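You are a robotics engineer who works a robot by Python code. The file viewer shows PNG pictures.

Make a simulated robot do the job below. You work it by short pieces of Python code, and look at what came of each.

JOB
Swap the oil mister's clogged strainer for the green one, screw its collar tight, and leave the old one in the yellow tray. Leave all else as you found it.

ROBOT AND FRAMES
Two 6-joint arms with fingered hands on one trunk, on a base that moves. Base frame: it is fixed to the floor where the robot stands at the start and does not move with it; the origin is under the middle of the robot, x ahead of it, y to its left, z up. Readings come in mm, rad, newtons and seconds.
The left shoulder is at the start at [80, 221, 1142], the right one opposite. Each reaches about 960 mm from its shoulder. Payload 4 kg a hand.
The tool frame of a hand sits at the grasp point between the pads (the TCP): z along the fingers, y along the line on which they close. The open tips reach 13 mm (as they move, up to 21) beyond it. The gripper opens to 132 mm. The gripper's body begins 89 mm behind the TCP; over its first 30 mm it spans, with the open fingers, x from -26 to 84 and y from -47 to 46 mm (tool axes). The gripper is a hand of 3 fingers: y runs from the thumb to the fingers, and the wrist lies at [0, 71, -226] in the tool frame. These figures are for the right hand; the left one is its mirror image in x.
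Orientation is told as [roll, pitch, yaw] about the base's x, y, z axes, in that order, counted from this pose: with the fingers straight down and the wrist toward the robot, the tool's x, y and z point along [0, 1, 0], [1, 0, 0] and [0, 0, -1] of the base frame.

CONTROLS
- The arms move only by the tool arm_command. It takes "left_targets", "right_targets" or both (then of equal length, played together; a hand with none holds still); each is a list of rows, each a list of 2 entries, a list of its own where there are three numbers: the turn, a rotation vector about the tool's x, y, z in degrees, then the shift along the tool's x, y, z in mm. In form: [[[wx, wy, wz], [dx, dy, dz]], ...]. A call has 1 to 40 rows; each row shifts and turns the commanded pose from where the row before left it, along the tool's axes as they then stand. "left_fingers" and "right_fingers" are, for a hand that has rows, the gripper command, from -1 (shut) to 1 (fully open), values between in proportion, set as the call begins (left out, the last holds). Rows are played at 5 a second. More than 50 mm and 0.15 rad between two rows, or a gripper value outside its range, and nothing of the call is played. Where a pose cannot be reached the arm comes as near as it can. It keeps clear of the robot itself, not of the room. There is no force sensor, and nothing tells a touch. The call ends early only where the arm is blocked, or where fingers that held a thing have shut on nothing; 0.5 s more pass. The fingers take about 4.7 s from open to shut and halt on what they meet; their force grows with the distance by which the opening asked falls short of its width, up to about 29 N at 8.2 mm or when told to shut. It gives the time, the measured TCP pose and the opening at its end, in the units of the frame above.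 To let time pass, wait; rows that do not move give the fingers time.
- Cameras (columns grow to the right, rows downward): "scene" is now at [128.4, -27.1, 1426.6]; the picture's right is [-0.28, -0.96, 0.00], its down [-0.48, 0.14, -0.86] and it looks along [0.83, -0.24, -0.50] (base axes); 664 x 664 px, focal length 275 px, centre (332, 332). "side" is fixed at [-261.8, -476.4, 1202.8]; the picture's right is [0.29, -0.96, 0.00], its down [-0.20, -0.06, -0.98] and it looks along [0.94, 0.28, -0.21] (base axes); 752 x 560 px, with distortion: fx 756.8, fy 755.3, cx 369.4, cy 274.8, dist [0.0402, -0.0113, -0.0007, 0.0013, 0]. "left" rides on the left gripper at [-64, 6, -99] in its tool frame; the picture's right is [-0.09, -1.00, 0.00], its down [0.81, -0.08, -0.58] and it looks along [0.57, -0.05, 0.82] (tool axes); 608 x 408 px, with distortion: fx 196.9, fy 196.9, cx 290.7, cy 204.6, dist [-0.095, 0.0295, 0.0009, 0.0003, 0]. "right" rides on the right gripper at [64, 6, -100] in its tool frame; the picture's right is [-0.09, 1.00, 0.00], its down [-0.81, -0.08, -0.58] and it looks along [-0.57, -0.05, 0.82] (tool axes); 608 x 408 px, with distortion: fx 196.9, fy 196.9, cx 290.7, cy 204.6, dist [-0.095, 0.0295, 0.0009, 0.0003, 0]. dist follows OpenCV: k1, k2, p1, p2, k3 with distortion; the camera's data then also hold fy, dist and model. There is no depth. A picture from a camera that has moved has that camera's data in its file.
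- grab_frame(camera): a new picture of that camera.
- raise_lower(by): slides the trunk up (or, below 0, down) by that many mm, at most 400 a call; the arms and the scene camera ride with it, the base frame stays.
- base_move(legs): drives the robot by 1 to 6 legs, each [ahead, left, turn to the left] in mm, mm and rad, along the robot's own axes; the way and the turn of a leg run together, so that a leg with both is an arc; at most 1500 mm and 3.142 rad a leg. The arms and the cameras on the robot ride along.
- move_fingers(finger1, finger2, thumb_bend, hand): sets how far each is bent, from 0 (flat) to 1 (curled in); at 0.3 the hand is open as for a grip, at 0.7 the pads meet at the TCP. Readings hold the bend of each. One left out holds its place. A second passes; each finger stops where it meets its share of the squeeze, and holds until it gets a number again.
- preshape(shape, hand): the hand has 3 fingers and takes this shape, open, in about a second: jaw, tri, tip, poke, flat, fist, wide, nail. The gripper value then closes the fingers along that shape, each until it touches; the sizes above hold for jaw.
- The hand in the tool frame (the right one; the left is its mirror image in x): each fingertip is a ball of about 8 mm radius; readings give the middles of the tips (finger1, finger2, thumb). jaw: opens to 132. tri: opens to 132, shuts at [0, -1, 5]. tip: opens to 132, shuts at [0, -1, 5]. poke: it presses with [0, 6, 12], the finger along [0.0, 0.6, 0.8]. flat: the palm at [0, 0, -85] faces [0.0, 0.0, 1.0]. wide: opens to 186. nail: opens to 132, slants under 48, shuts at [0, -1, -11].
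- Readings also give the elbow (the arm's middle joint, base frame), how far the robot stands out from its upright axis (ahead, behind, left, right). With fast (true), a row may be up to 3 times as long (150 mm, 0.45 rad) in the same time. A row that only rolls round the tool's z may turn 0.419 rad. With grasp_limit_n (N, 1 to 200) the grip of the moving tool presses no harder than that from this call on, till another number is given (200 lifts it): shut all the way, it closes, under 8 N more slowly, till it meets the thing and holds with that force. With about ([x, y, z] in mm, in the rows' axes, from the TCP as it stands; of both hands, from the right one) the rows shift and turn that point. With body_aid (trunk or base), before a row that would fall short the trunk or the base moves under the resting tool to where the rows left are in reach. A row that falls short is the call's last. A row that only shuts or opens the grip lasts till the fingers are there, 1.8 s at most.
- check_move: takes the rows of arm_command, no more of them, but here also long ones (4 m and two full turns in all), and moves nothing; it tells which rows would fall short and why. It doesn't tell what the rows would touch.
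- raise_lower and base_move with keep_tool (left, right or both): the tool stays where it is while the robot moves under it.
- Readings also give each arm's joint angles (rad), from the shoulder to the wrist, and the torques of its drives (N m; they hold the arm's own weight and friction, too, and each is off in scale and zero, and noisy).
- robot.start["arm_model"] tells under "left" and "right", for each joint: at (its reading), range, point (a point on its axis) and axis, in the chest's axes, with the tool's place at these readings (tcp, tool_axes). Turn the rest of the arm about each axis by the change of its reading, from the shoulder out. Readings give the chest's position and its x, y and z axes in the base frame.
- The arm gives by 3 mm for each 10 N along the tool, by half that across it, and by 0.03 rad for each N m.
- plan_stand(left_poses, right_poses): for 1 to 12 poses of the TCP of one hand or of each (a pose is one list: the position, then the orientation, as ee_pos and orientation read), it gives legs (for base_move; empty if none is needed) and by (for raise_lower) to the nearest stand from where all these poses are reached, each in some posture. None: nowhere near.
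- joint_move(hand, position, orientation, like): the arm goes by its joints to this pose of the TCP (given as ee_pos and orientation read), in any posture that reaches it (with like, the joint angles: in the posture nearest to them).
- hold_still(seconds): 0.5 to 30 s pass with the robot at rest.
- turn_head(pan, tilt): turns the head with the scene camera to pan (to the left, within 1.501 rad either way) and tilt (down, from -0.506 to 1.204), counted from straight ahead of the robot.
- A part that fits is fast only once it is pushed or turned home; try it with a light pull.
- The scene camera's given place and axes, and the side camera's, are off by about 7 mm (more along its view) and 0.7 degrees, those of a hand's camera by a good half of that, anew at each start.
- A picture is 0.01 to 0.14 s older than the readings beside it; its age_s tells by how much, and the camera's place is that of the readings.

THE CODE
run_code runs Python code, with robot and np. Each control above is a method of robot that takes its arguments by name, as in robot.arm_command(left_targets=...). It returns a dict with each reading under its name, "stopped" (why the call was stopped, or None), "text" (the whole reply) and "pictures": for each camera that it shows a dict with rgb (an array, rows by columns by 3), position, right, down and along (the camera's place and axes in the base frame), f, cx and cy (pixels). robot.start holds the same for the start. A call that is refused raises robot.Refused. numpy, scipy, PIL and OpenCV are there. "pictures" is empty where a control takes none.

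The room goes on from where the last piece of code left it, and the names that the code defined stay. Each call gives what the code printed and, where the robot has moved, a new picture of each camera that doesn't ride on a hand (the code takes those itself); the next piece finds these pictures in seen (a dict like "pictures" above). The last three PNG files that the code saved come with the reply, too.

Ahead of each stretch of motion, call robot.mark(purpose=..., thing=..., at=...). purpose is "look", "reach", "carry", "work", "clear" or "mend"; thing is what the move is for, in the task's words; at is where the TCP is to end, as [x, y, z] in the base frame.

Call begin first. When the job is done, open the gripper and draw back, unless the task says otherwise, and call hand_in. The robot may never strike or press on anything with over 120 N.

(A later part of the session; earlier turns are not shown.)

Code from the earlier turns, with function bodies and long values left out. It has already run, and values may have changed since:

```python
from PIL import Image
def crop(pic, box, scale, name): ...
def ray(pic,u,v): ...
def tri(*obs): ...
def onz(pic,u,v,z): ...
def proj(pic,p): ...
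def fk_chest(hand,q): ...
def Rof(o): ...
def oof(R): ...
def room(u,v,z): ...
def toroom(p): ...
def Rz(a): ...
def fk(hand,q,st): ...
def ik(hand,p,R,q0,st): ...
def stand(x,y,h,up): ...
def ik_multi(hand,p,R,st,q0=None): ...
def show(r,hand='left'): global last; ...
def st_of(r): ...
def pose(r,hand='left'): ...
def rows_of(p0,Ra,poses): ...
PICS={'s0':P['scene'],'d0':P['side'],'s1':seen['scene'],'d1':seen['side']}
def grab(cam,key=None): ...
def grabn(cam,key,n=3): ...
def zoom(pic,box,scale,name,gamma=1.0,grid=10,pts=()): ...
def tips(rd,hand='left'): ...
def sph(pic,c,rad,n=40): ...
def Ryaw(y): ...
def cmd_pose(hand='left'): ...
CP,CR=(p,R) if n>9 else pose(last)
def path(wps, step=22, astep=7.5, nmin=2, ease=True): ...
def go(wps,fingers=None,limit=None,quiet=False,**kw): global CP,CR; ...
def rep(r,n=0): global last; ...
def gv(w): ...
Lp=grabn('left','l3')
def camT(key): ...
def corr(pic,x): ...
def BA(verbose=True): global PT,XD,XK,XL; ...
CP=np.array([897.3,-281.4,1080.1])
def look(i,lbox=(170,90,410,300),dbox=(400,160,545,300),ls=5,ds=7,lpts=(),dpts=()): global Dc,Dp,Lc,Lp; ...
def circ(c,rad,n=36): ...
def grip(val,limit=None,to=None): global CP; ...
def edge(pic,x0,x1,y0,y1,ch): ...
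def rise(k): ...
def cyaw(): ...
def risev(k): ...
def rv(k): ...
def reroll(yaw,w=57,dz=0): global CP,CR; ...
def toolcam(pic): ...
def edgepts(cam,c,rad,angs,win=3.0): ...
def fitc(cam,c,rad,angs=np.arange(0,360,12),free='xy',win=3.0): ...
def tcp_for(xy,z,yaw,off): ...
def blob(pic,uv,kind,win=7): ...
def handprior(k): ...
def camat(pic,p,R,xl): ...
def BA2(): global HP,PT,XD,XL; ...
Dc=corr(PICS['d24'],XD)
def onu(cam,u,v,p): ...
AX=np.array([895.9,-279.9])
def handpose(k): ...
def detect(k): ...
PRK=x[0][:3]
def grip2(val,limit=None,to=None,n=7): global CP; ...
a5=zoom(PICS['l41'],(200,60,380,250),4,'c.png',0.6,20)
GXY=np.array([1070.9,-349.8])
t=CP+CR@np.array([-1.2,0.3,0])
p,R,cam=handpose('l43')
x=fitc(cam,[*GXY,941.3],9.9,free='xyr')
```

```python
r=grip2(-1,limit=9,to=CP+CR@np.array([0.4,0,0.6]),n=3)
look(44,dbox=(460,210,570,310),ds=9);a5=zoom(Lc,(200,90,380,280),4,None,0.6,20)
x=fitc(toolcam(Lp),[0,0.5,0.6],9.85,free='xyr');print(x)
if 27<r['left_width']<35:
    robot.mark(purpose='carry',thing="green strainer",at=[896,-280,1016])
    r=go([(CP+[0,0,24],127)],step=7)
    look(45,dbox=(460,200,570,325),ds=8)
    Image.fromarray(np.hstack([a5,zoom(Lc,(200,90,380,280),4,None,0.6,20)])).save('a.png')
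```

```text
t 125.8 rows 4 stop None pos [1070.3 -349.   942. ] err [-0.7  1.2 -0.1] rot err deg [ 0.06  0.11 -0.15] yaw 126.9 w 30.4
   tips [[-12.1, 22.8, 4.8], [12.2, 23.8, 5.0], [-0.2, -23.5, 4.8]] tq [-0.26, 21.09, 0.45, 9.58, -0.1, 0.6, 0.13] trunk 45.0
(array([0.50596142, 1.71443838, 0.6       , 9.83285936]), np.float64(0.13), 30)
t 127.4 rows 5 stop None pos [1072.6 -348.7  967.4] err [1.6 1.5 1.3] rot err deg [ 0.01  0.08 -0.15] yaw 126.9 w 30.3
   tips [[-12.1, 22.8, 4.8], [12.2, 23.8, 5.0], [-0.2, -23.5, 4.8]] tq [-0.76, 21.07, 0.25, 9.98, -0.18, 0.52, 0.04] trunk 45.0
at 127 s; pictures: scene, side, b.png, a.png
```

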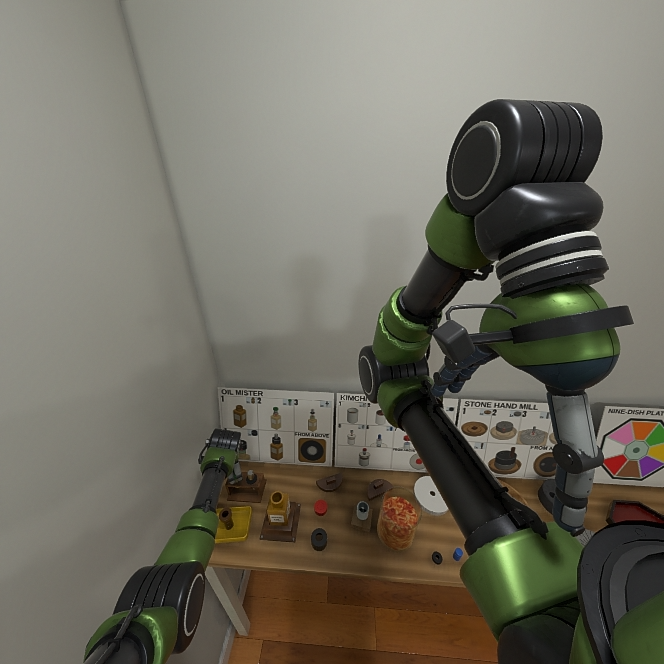

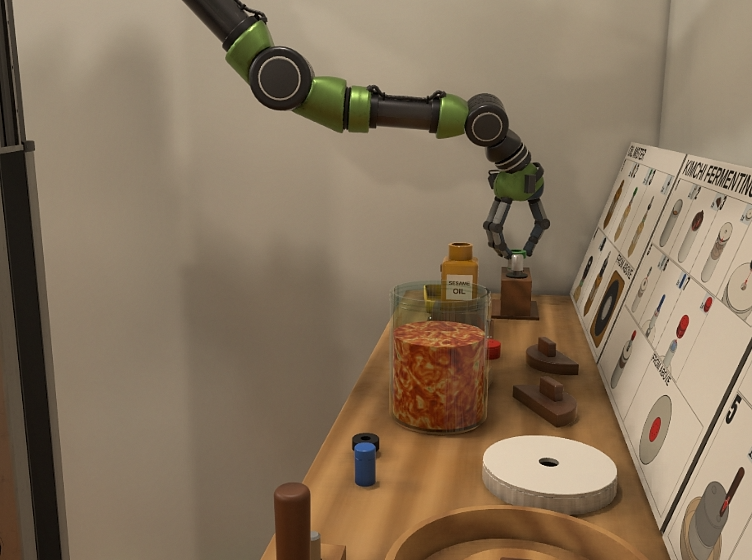

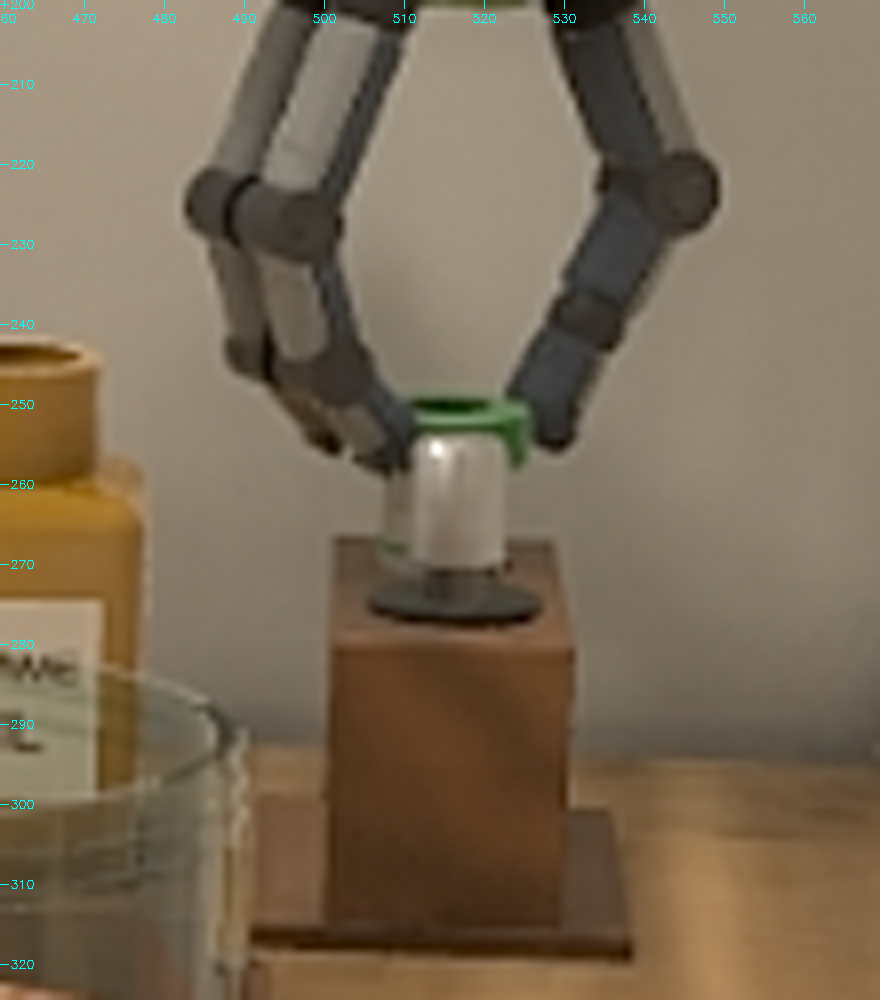

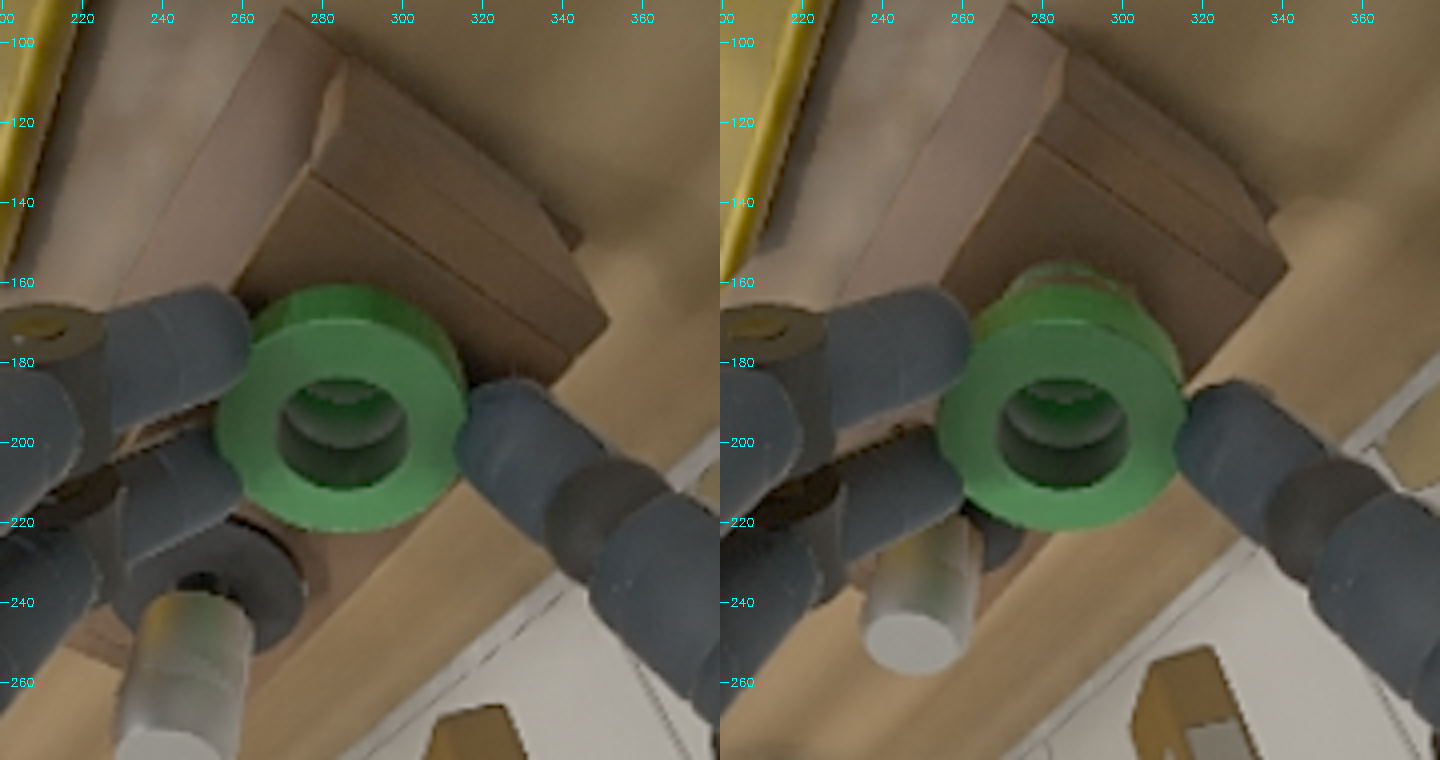

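```python
offg=(0.3,1.3)
b=CP+[-0.5,-0.5,0]
r=go([([b[0],b[1],990],127),([b[0],b[1],1015],127),([1058,-344,1062],128),([990,-317,1096],132),([915,-287,1097],135),tcp_for(AX+[0,-0.8],1084,135,offg)],step=17)
look(46,lbox=(220,90,360,240),ls=7,dbox=(415,175,515,275),ds=10);p,R,cam=handpose('l46')
x=fitc(toolcam(Lp),[0,0.5,0.6],9.85,free='xyr');print(x,p+R@x[0][:3])
```

```text
t 131.6 rows 18 stop None pos [ 896.5 -281.1 1084.4] err [-0.5  0.3  0.4] rot err deg [0.04 0.04 0.05] yaw 135.0 w 30.3
   tips [[-12.1, 22.8, 4.8], [12.1, 23.0, 5.2], [-0.2, -23.5, 4.8]] tq [-1.2, 16.91, 0.37, 8.62, -0.3, 0.57, 0.1] trunk 45.0
l46 hand [ 896.5 -281.  1084.8] [ -0.02  -0.15 135.12] ['A', 'B', 'C'] cost 1.5
(array([0.51127761, 1.66996012, 0.6       , 9.78385308]), np.float64(0.15), 30) [ 894.95647342 -280.16452246 1084.2041327 ]
at 132 s; pictures: scene, side, a.png, b.png
```

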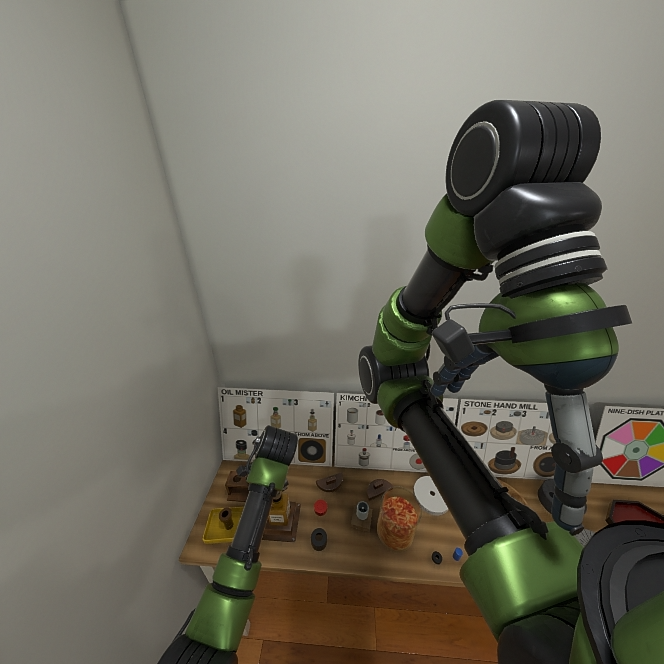

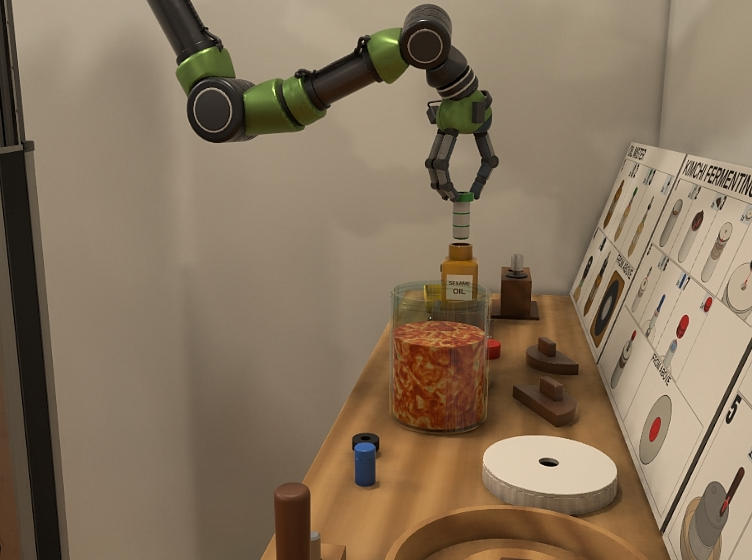

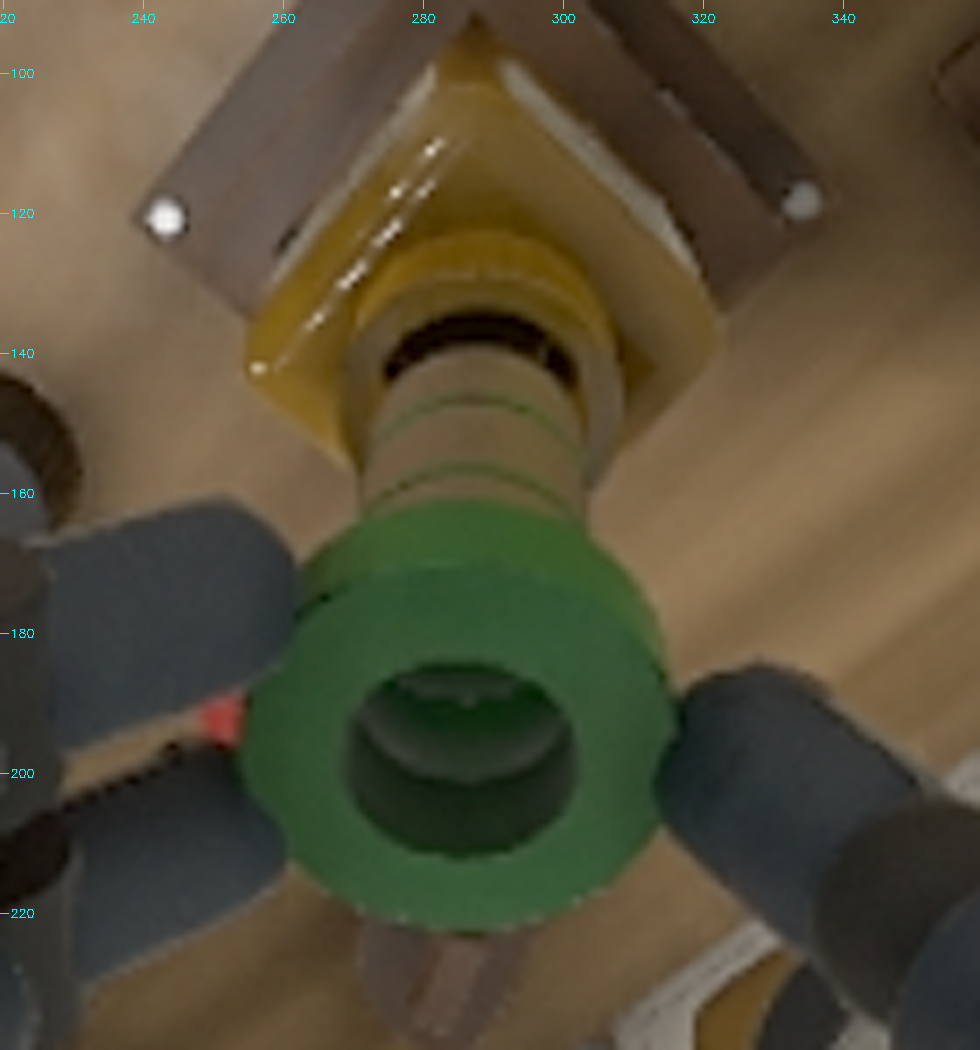

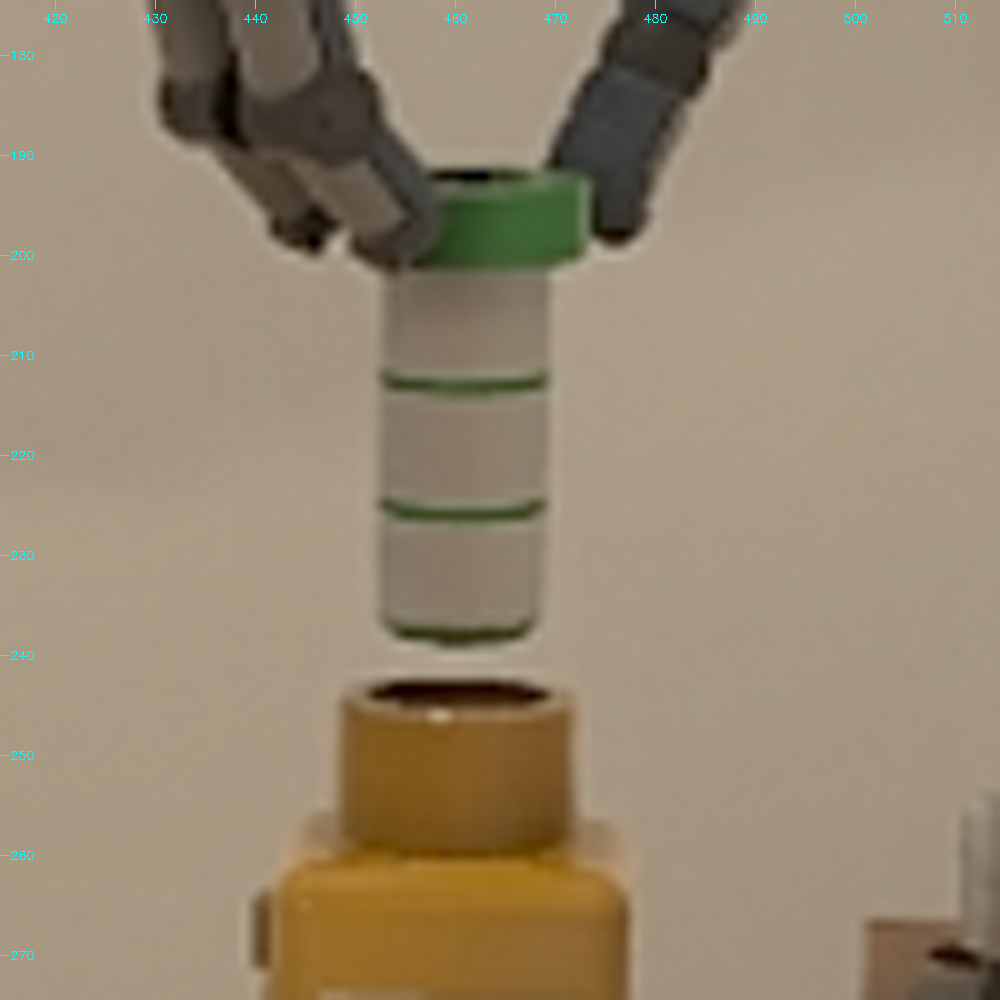

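```python
r=go([([CP[0]+0.3,CP[1]+0.2,1065],135),([CP[0]+0.3,CP[1]+0.2,1014.7],135)],step=8)
look(47,lbox=(220,90,360,240),ls=7,dbox=(415,190,515,290),ds=10);p,R,cam=handpose('l47')
x=fitc(toolcam(Lp),[0,0.5,0.6],9.85,free='xyr');print(x,p+R@x[0][:3])
```

```text
t 134.0 rows 10 stop None pos [ 897.2 -281.5 1016.4] err [-0.1 -0.3  1.7] rot err deg [0.08 0.08 0.05] yaw 135.0 w 30.3
   tips [[-12.1, 22.8, 4.8], [12.1, 23.0, 5.2], [-0.2, -23.5, 4.8]] tq [-0.16, 16.53, 0.23, 9.37, -0.5, 0.56, 0.22] trunk 45.0
l47 hand [ 897.1 -281.1 1016.6] [ -0.    -0.15 135.02] ['A', 'B', 'C'] cost 0.6
(array([0.48217643, 1.67236538, 0.6       , 9.80303534]), np.float64(0.14), 30) [ 895.53282932 -280.30366733 1015.98073826]
at 134 s; pictures: scene, side, a.png, b.png
```

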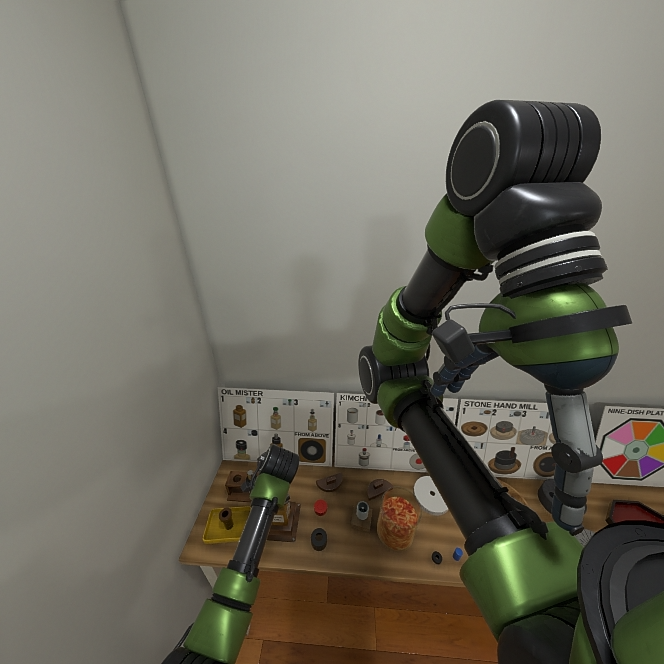

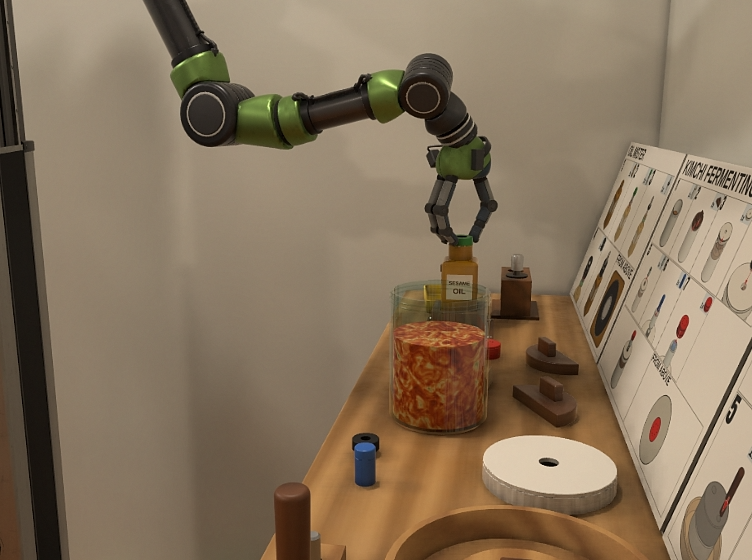

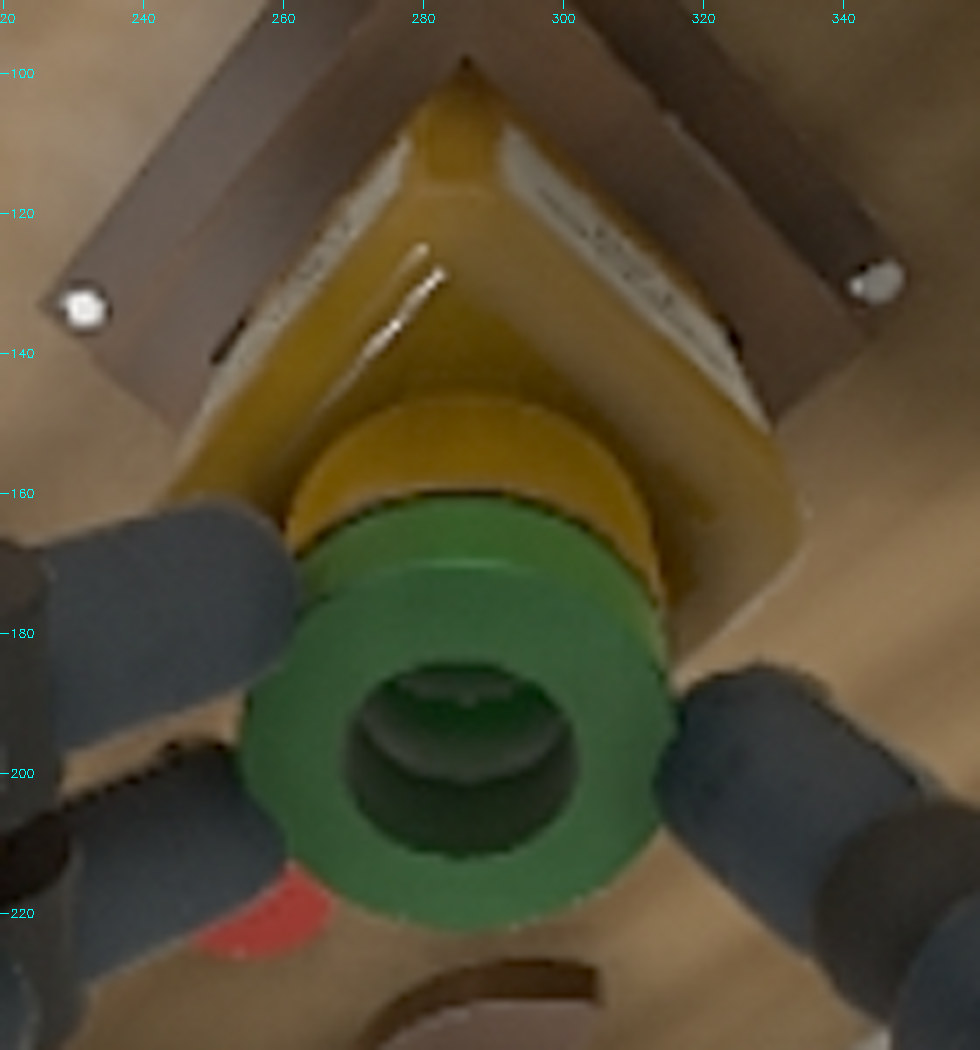

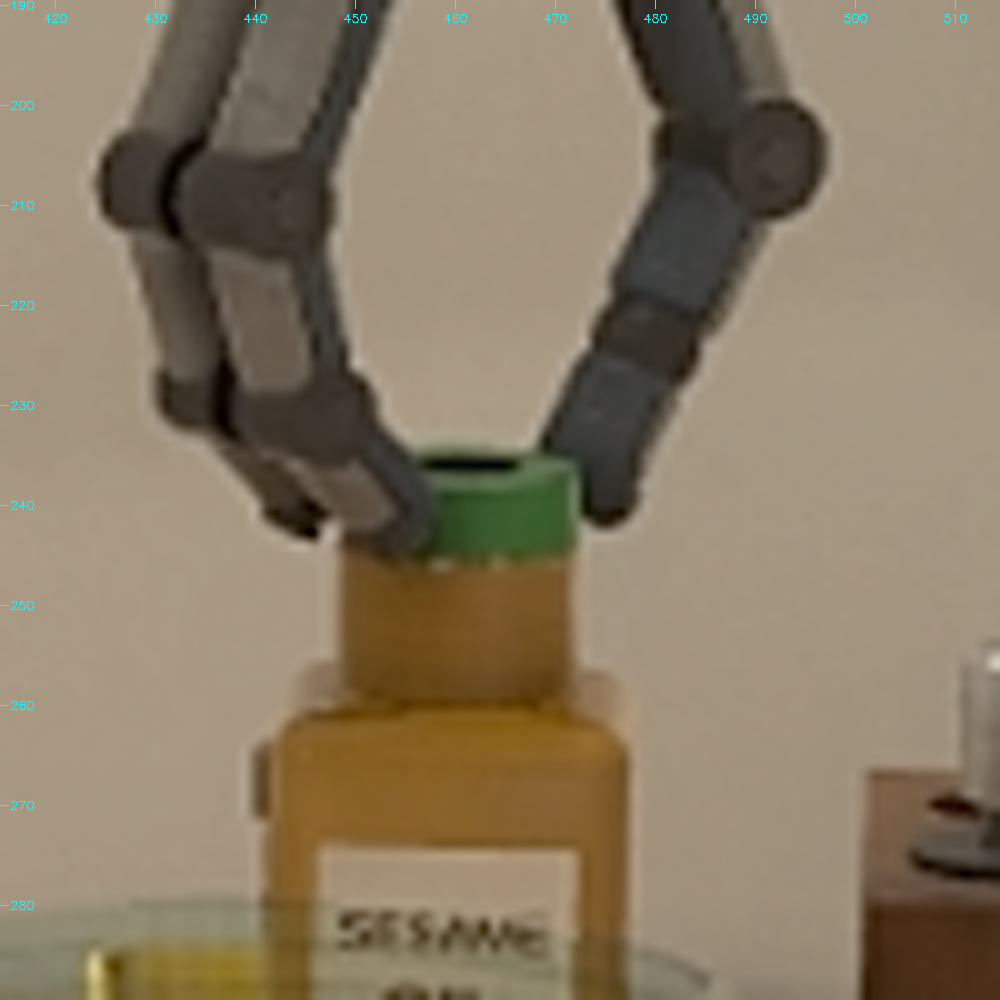

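```python
robot.mark(purpose='work',thing="green strainer",at=[897,-281,1014])
r=go([(CP+[0.4,0.4,-1.6],135)],nmin=2)
robot.mark(purpose='clear',thing="green strainer",at=[897,-281,1015])
r=grip(gv(47));look(48);p,R,cam=handpose('l48')
x=fitc(cam,[*AX,1015.5],9.85,free='xyr');print('green in neck',x);SA=x[0][:2]
zoom(Dc,(420,200,500,280),10,'c.png',0.7)
robot.mark(purpose='reach',thing="oil mister's pump",at=[1022,-358,958])
r=go([([898,-281,1040],135),([940,-307,1052],135),([1005,-348,1022],135),tcp_for(PRK[:2]+[-0.8,-0.8],984,135,(0,1.9))],step=20)
look(49,dbox=(440,200,585,330));p,R,cam=handpose('l49');x=fitc(cam,PRK,8.1,free='xyr');print(x,'in tool',R.T@(x[0][:3]-p))
```

```text
t 135.1 rows 2 stop None pos [ 897.2 -280.3 1014. ] err [-0.5  0.5  0.9] rot err deg [0.04 0.12 0.05] yaw 135.0 w 30.3
   tips [[-12.1, 22.8, 4.8], [12.1, 23.0, 5.2], [-0.2, -23.5, 4.8]] tq [0.53, 14.15, -0.19, 8.46, -0.32, 0.39, 0.11] trunk 45.0
t 136.8 rows 1 stop None pos [ 896.4 -278.7 1013.9] err [-1.3  2.1  0.8] rot err deg [0.04 0.04 0.05] yaw 135.0 w 46.2
   tips [[-12.3, 31.1, 5.6], [11.7, 30.3, 5.8], [0.0, -32.5, 4.3]] tq [-0.98, 17.09, 0.23, 9.31, -0.38, 0.48, 0.23] trunk 45.0
l48 hand [ 897.4 -279.1 1013.8] [  0.02  -0.05 135.04] ['A', 'B', 'C'] cost 1.5
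green in neck (array([ 896.06104864, -277.95513244, 1015.5       ,    9.85140056]), np.float64(0.13), 30)
t 139.8 rows 12 stop None pos [1020.4 -359.2  983.7] err [-1.2  0.1 -0.3] rot err deg [0.08 0.08 0.05] yaw 135.0 w 46.2
   tips [[-12.3, 31.1, 5.6], [11.7, 30.3, 5.8], [0.0, -32.5, 4.3]] tq [-0.78, 21.03, 0.05, 9.88, -0.35, 0.6, 0.19] trunk 45.0
l49 hand [1021.3 -359.6  985.3] [  0.04  -0.23 135.05] ['B', 'C'] cost 2.8
(array([1021.66677978, -356.90348917,  967.3       ,    8.11833462]), np.float64(0.13), 30) in tool [-2.2130005   1.56701679 18.0250403 ]
at 140 s; pictures: scene, side, c.png, a.png, b.png
```

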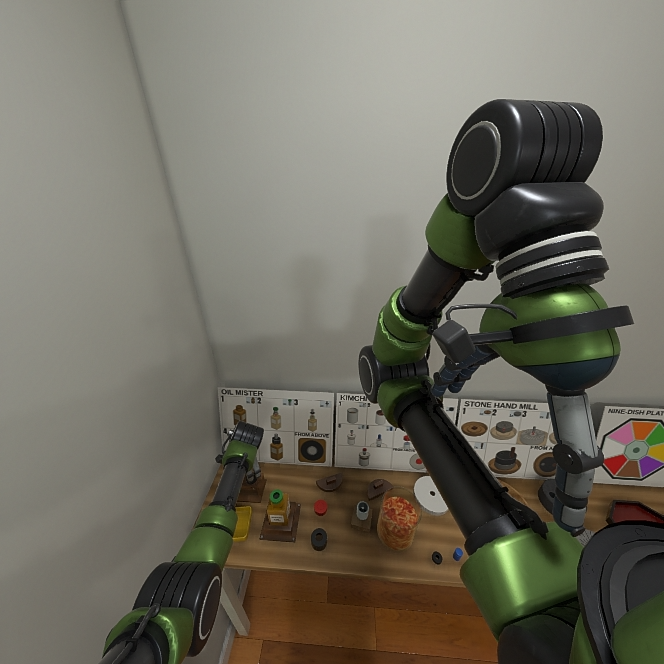

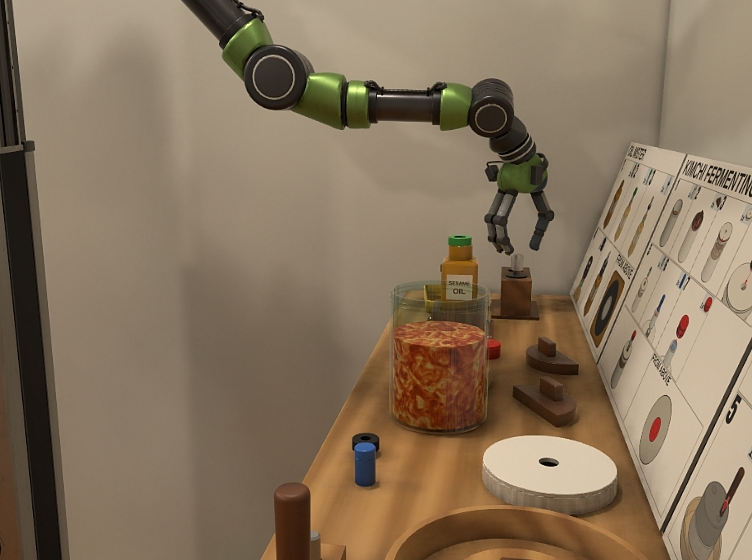

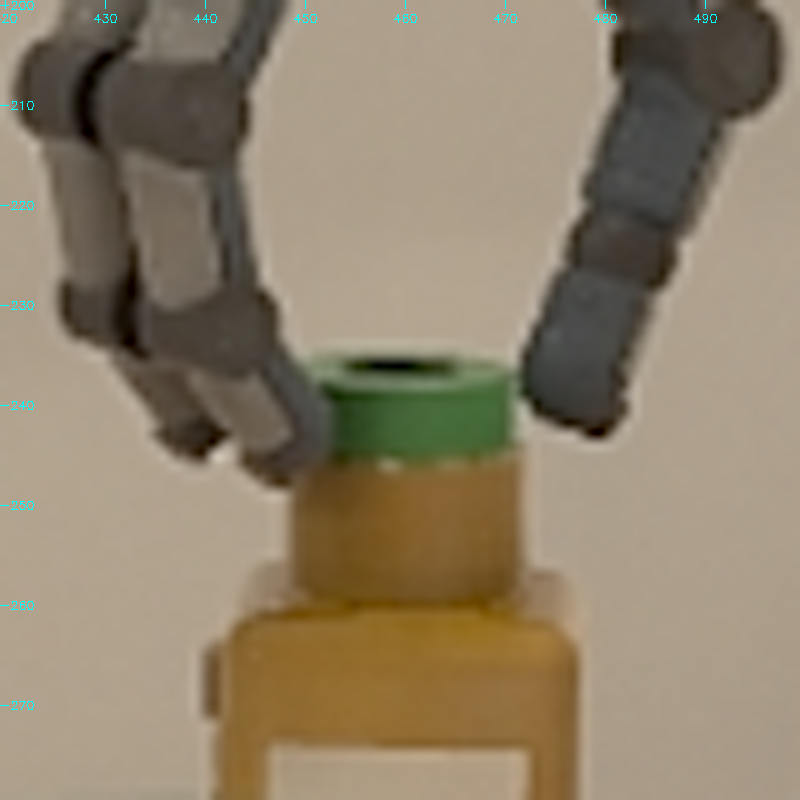

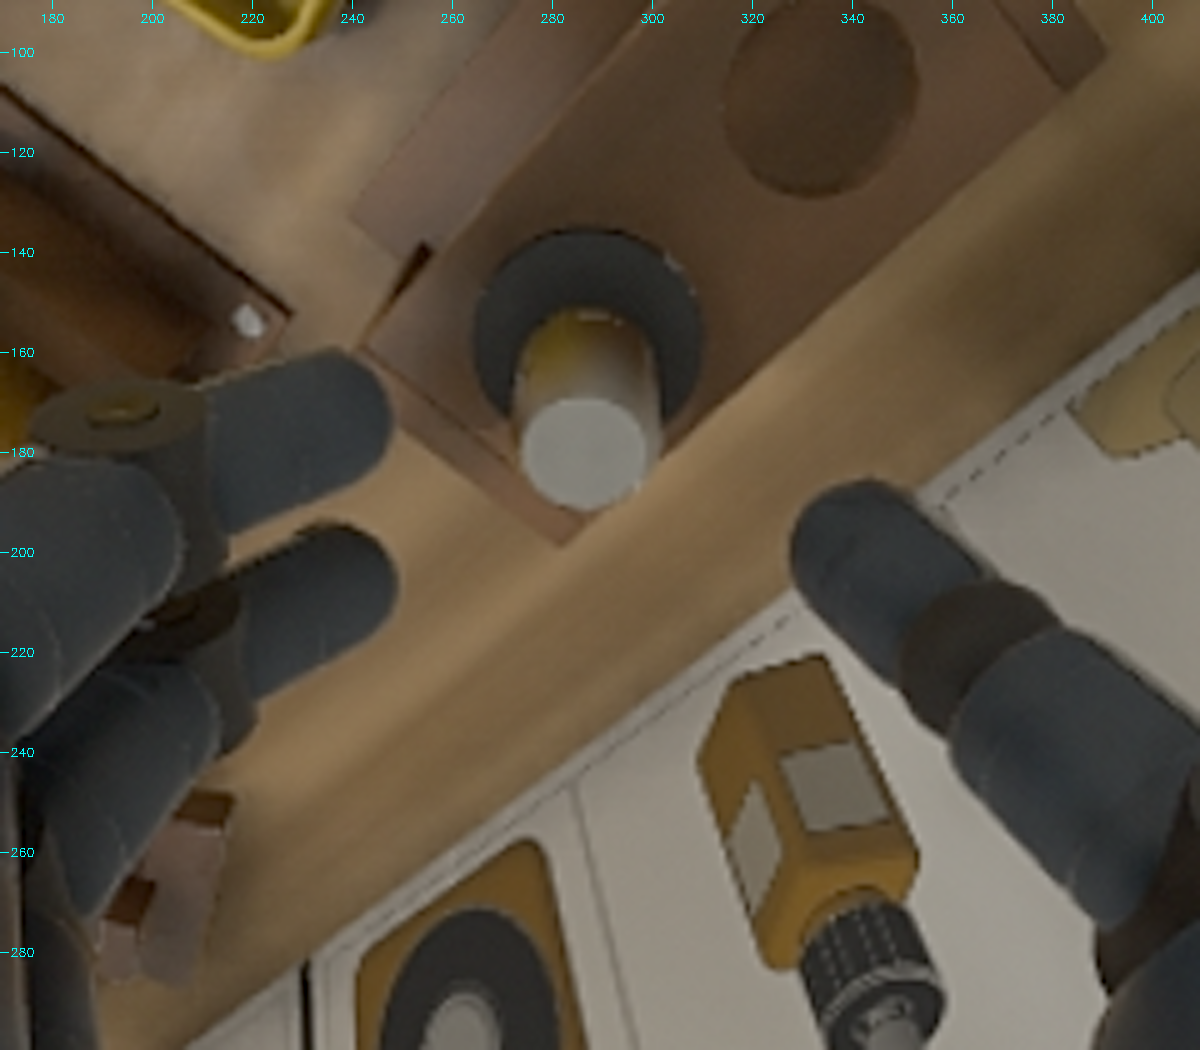

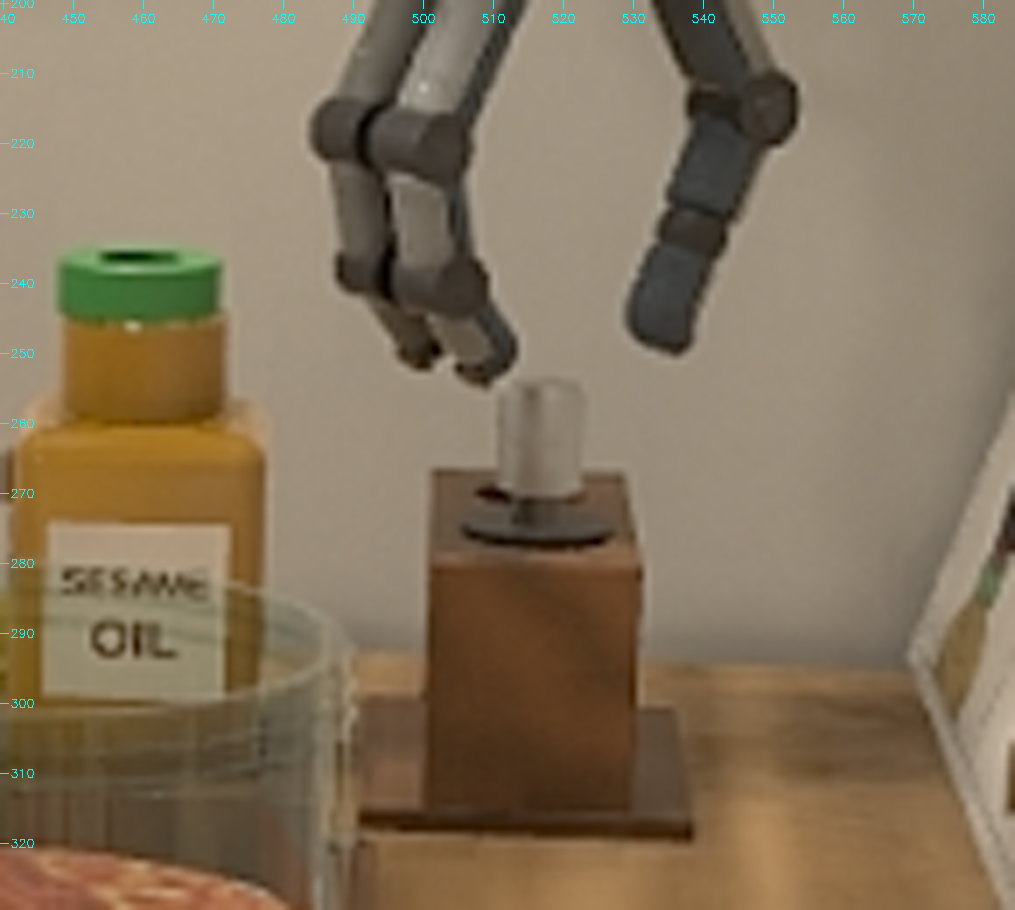

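```python
t=CP+CR@np.array([-1.3,-0.2,0]);t[2]=958.3
r=go([(t,135)],fingers=gv(31),nmin=4)
look(50,dbox=(440,200,585,330));p,R,cam=handpose('l50');x=fitc(cam,PRK,8.1,free='xyr');o=R.T@(x[0][:3]-p);print(x,'in tool',o)
assert abs(o[0])<3 and abs(o[1]-1.7)<3
r=grip2(-1,limit=8,to=CP+CR@np.array([0.8*o[0],0.8*(o[1]-1.7),0]),n=4)
look(51,dbox=(440,200,585,330));p,R,cam=handpose('l51');x=fitc(cam,PRK,8.1,free='xyr');o=R.T@(x[0][:3]-p);print(x,'in tool',o)
```

```text
t 141.1 rows 4 stop None pos [1023.7 -358.6  958.5] err [ 1.1 -0.1  0.2] rot err deg [0.08 0.08 0.05] yaw 135.0 w 30.5
   tips [[-12.8, 22.7, 4.6], [12.2, 22.4, 5.5], [-0.1, -24.7, 5.0]] tq [-1.17, 22.53, 0.18, 9.25, -0.39, 0.61, 0.14] trunk 45.0
l50 hand [1023.6 -358.8  960.5] [ -0.01  -0.19 135.04] ['B', 'C'] cost 5.9
(array([1021.32192476, -357.85343761,  967.3       ,    8.26123922]), np.float64(0.12), 29) in tool [ 0.89991737  2.27747705 -6.78161927]
t 143.4 rows 5 stop None pos [1021.  -358.   959.8] err [-0.8  0.7  1.5] rot err deg [0.04 0.04 0.05] yaw 135.0 w 13.4
   tips [[-12.3, 14.9, 4.7], [12.4, 12.7, 4.6], [0.6, -14.9, 2.6]] tq [-0.72, 21.36, 0.17, 9.78, -0.33, 0.46, 0.15] trunk 45.0
l51 hand [1021.5 -358.3  959.5] [ -0.01  -0.11 135.05] ['B', 'C'] cost 0.4
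(array([1019.83078307, -355.69968254,  967.3       ,    8.28745707]), np.float64(0.08), 30) in tool [-0.67960448  3.0131104  -7.83742749]
at 143 s; pictures: scene, side, a.png, b.png
```

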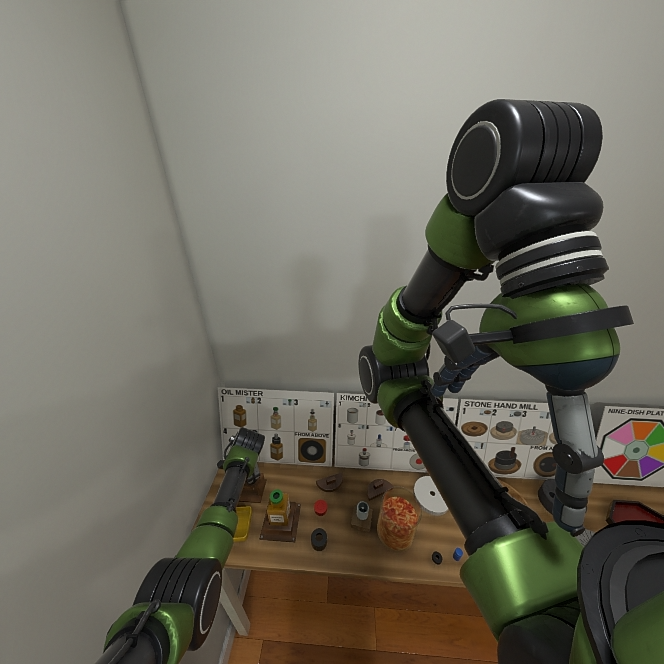

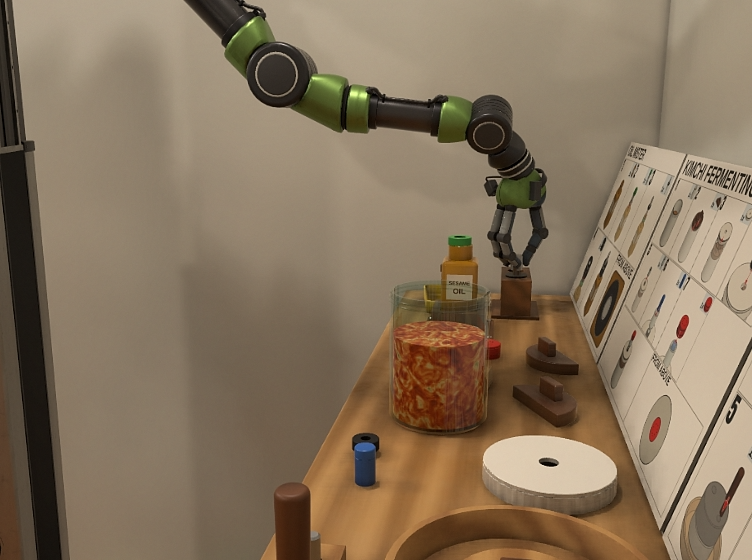

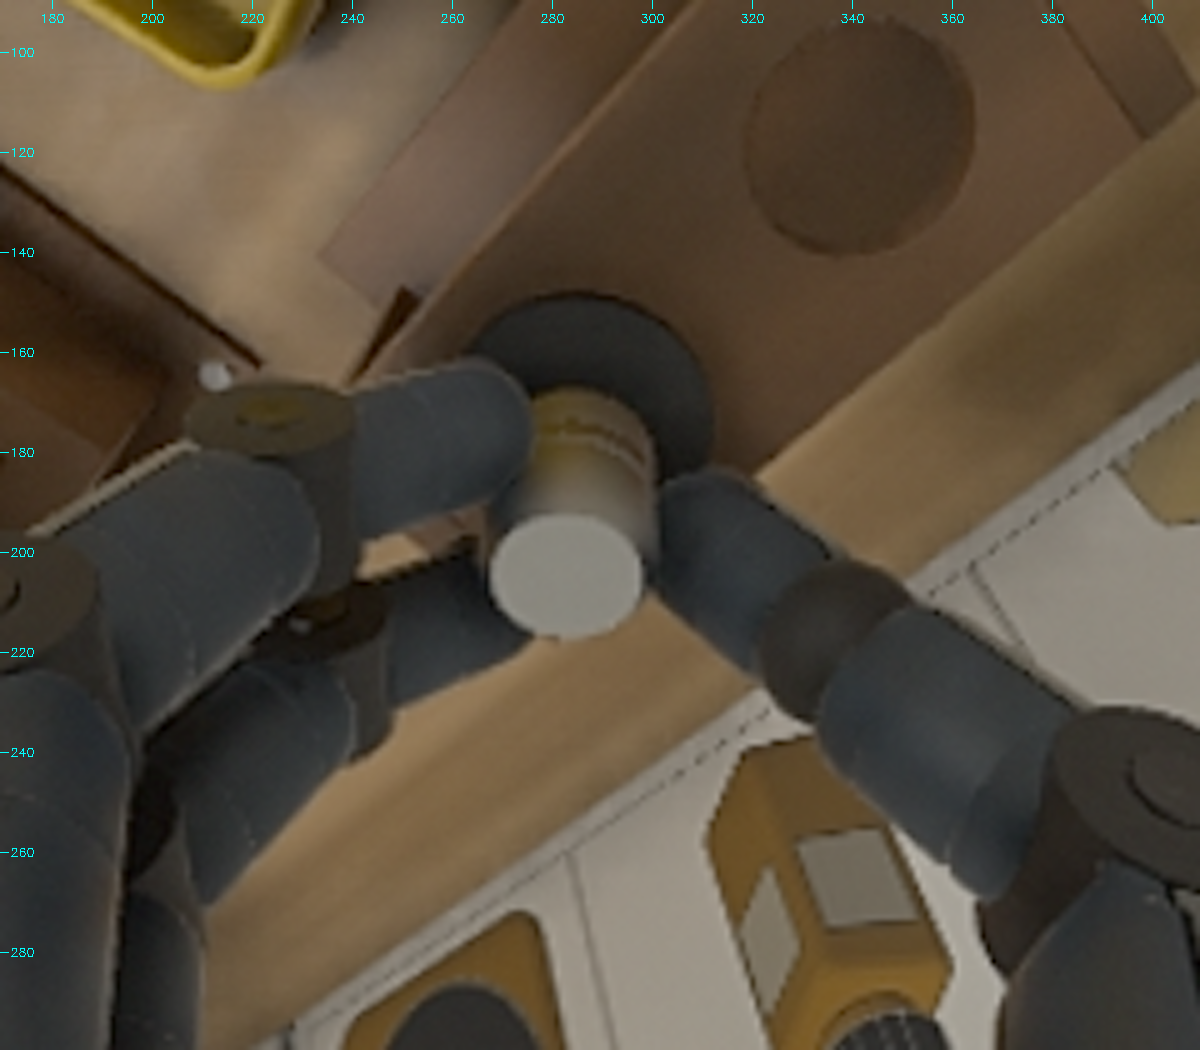

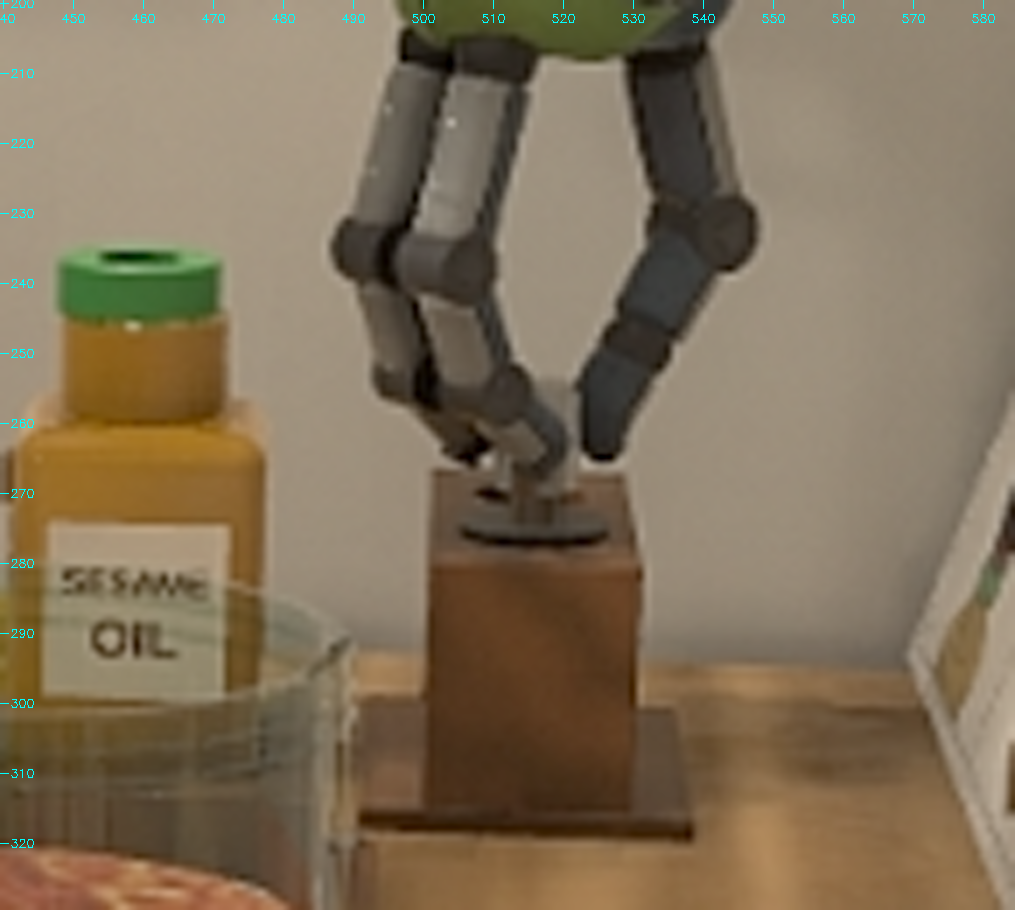

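```python
robot.mark(purpose='carry',thing="oil mister's pump",at=[897,-280,1045])
b=CP.copy();offp=(-0.5,2.0);SA=np.array([896.0,-278.6])
r=go([([b[0],b[1],1000],135),([b[0],b[1],1028],135),([1005,-348,1085],135),([950,-313,1122],135),([908,-287,1122],135),tcp_for(SA+[0,-0.3],1110,135,offp)],step=17)
look(52,lbox=(220,90,360,240),ls=7,dbox=(415,160,515,260),ds=10);p,R,cam=handpose('l52')
x=fitc(toolcam(Lp),[0,2.5,-8],8.15,free='xyr');print(x,p+R@x[0][:3])
x=fitc(toolcam(Lp),[0,2,26.7],18.4,np.arange(140,290,8),free='xy');print('flange',x,p+R@x[0][:3])
print('bore',fitc(cam,[*SA,1015.5],9.8,free='xyr'))
```

```text
t 147.3 rows 17 stop None pos [ 897.9 -277.8 1109.1] err [ 0.8  2.9 -0.9] rot err deg [0.04 0.04 0.05] yaw 135.0 w 13.7
   tips [[-12.3, 14.9, 4.7], [12.4, 12.7, 4.6], [0.4, -13.1, 3.5]] tq [-1.29, 16.48, 0.14, 8.92, -0.22, 0.57, 0.23] trunk 45.0
l52 hand [ 898.4 -278.5 1109.4] [ -0.01   0.01 135.06] ['A', 'B', 'C', 'hole'] cost 1.8
(array([-0.81434226,  3.38310316, -8.        ,  8.32596739]), np.float64(0.16), 30) [ 896.60299009 -275.50910768 1117.4091166 ]
flange (array([-1.68757376,  1.8263097 , 26.7       , 18.4       ]), np.float64(0.1), 19) [ 898.32844644 -275.99082159 1082.70944958]
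bore (array([ 896.17741498, -277.90599615, 1015.5       ,    9.99010608]), np.float64(0.19), 28)
at 147 s; pictures: scene, side, a.png, b.png
```

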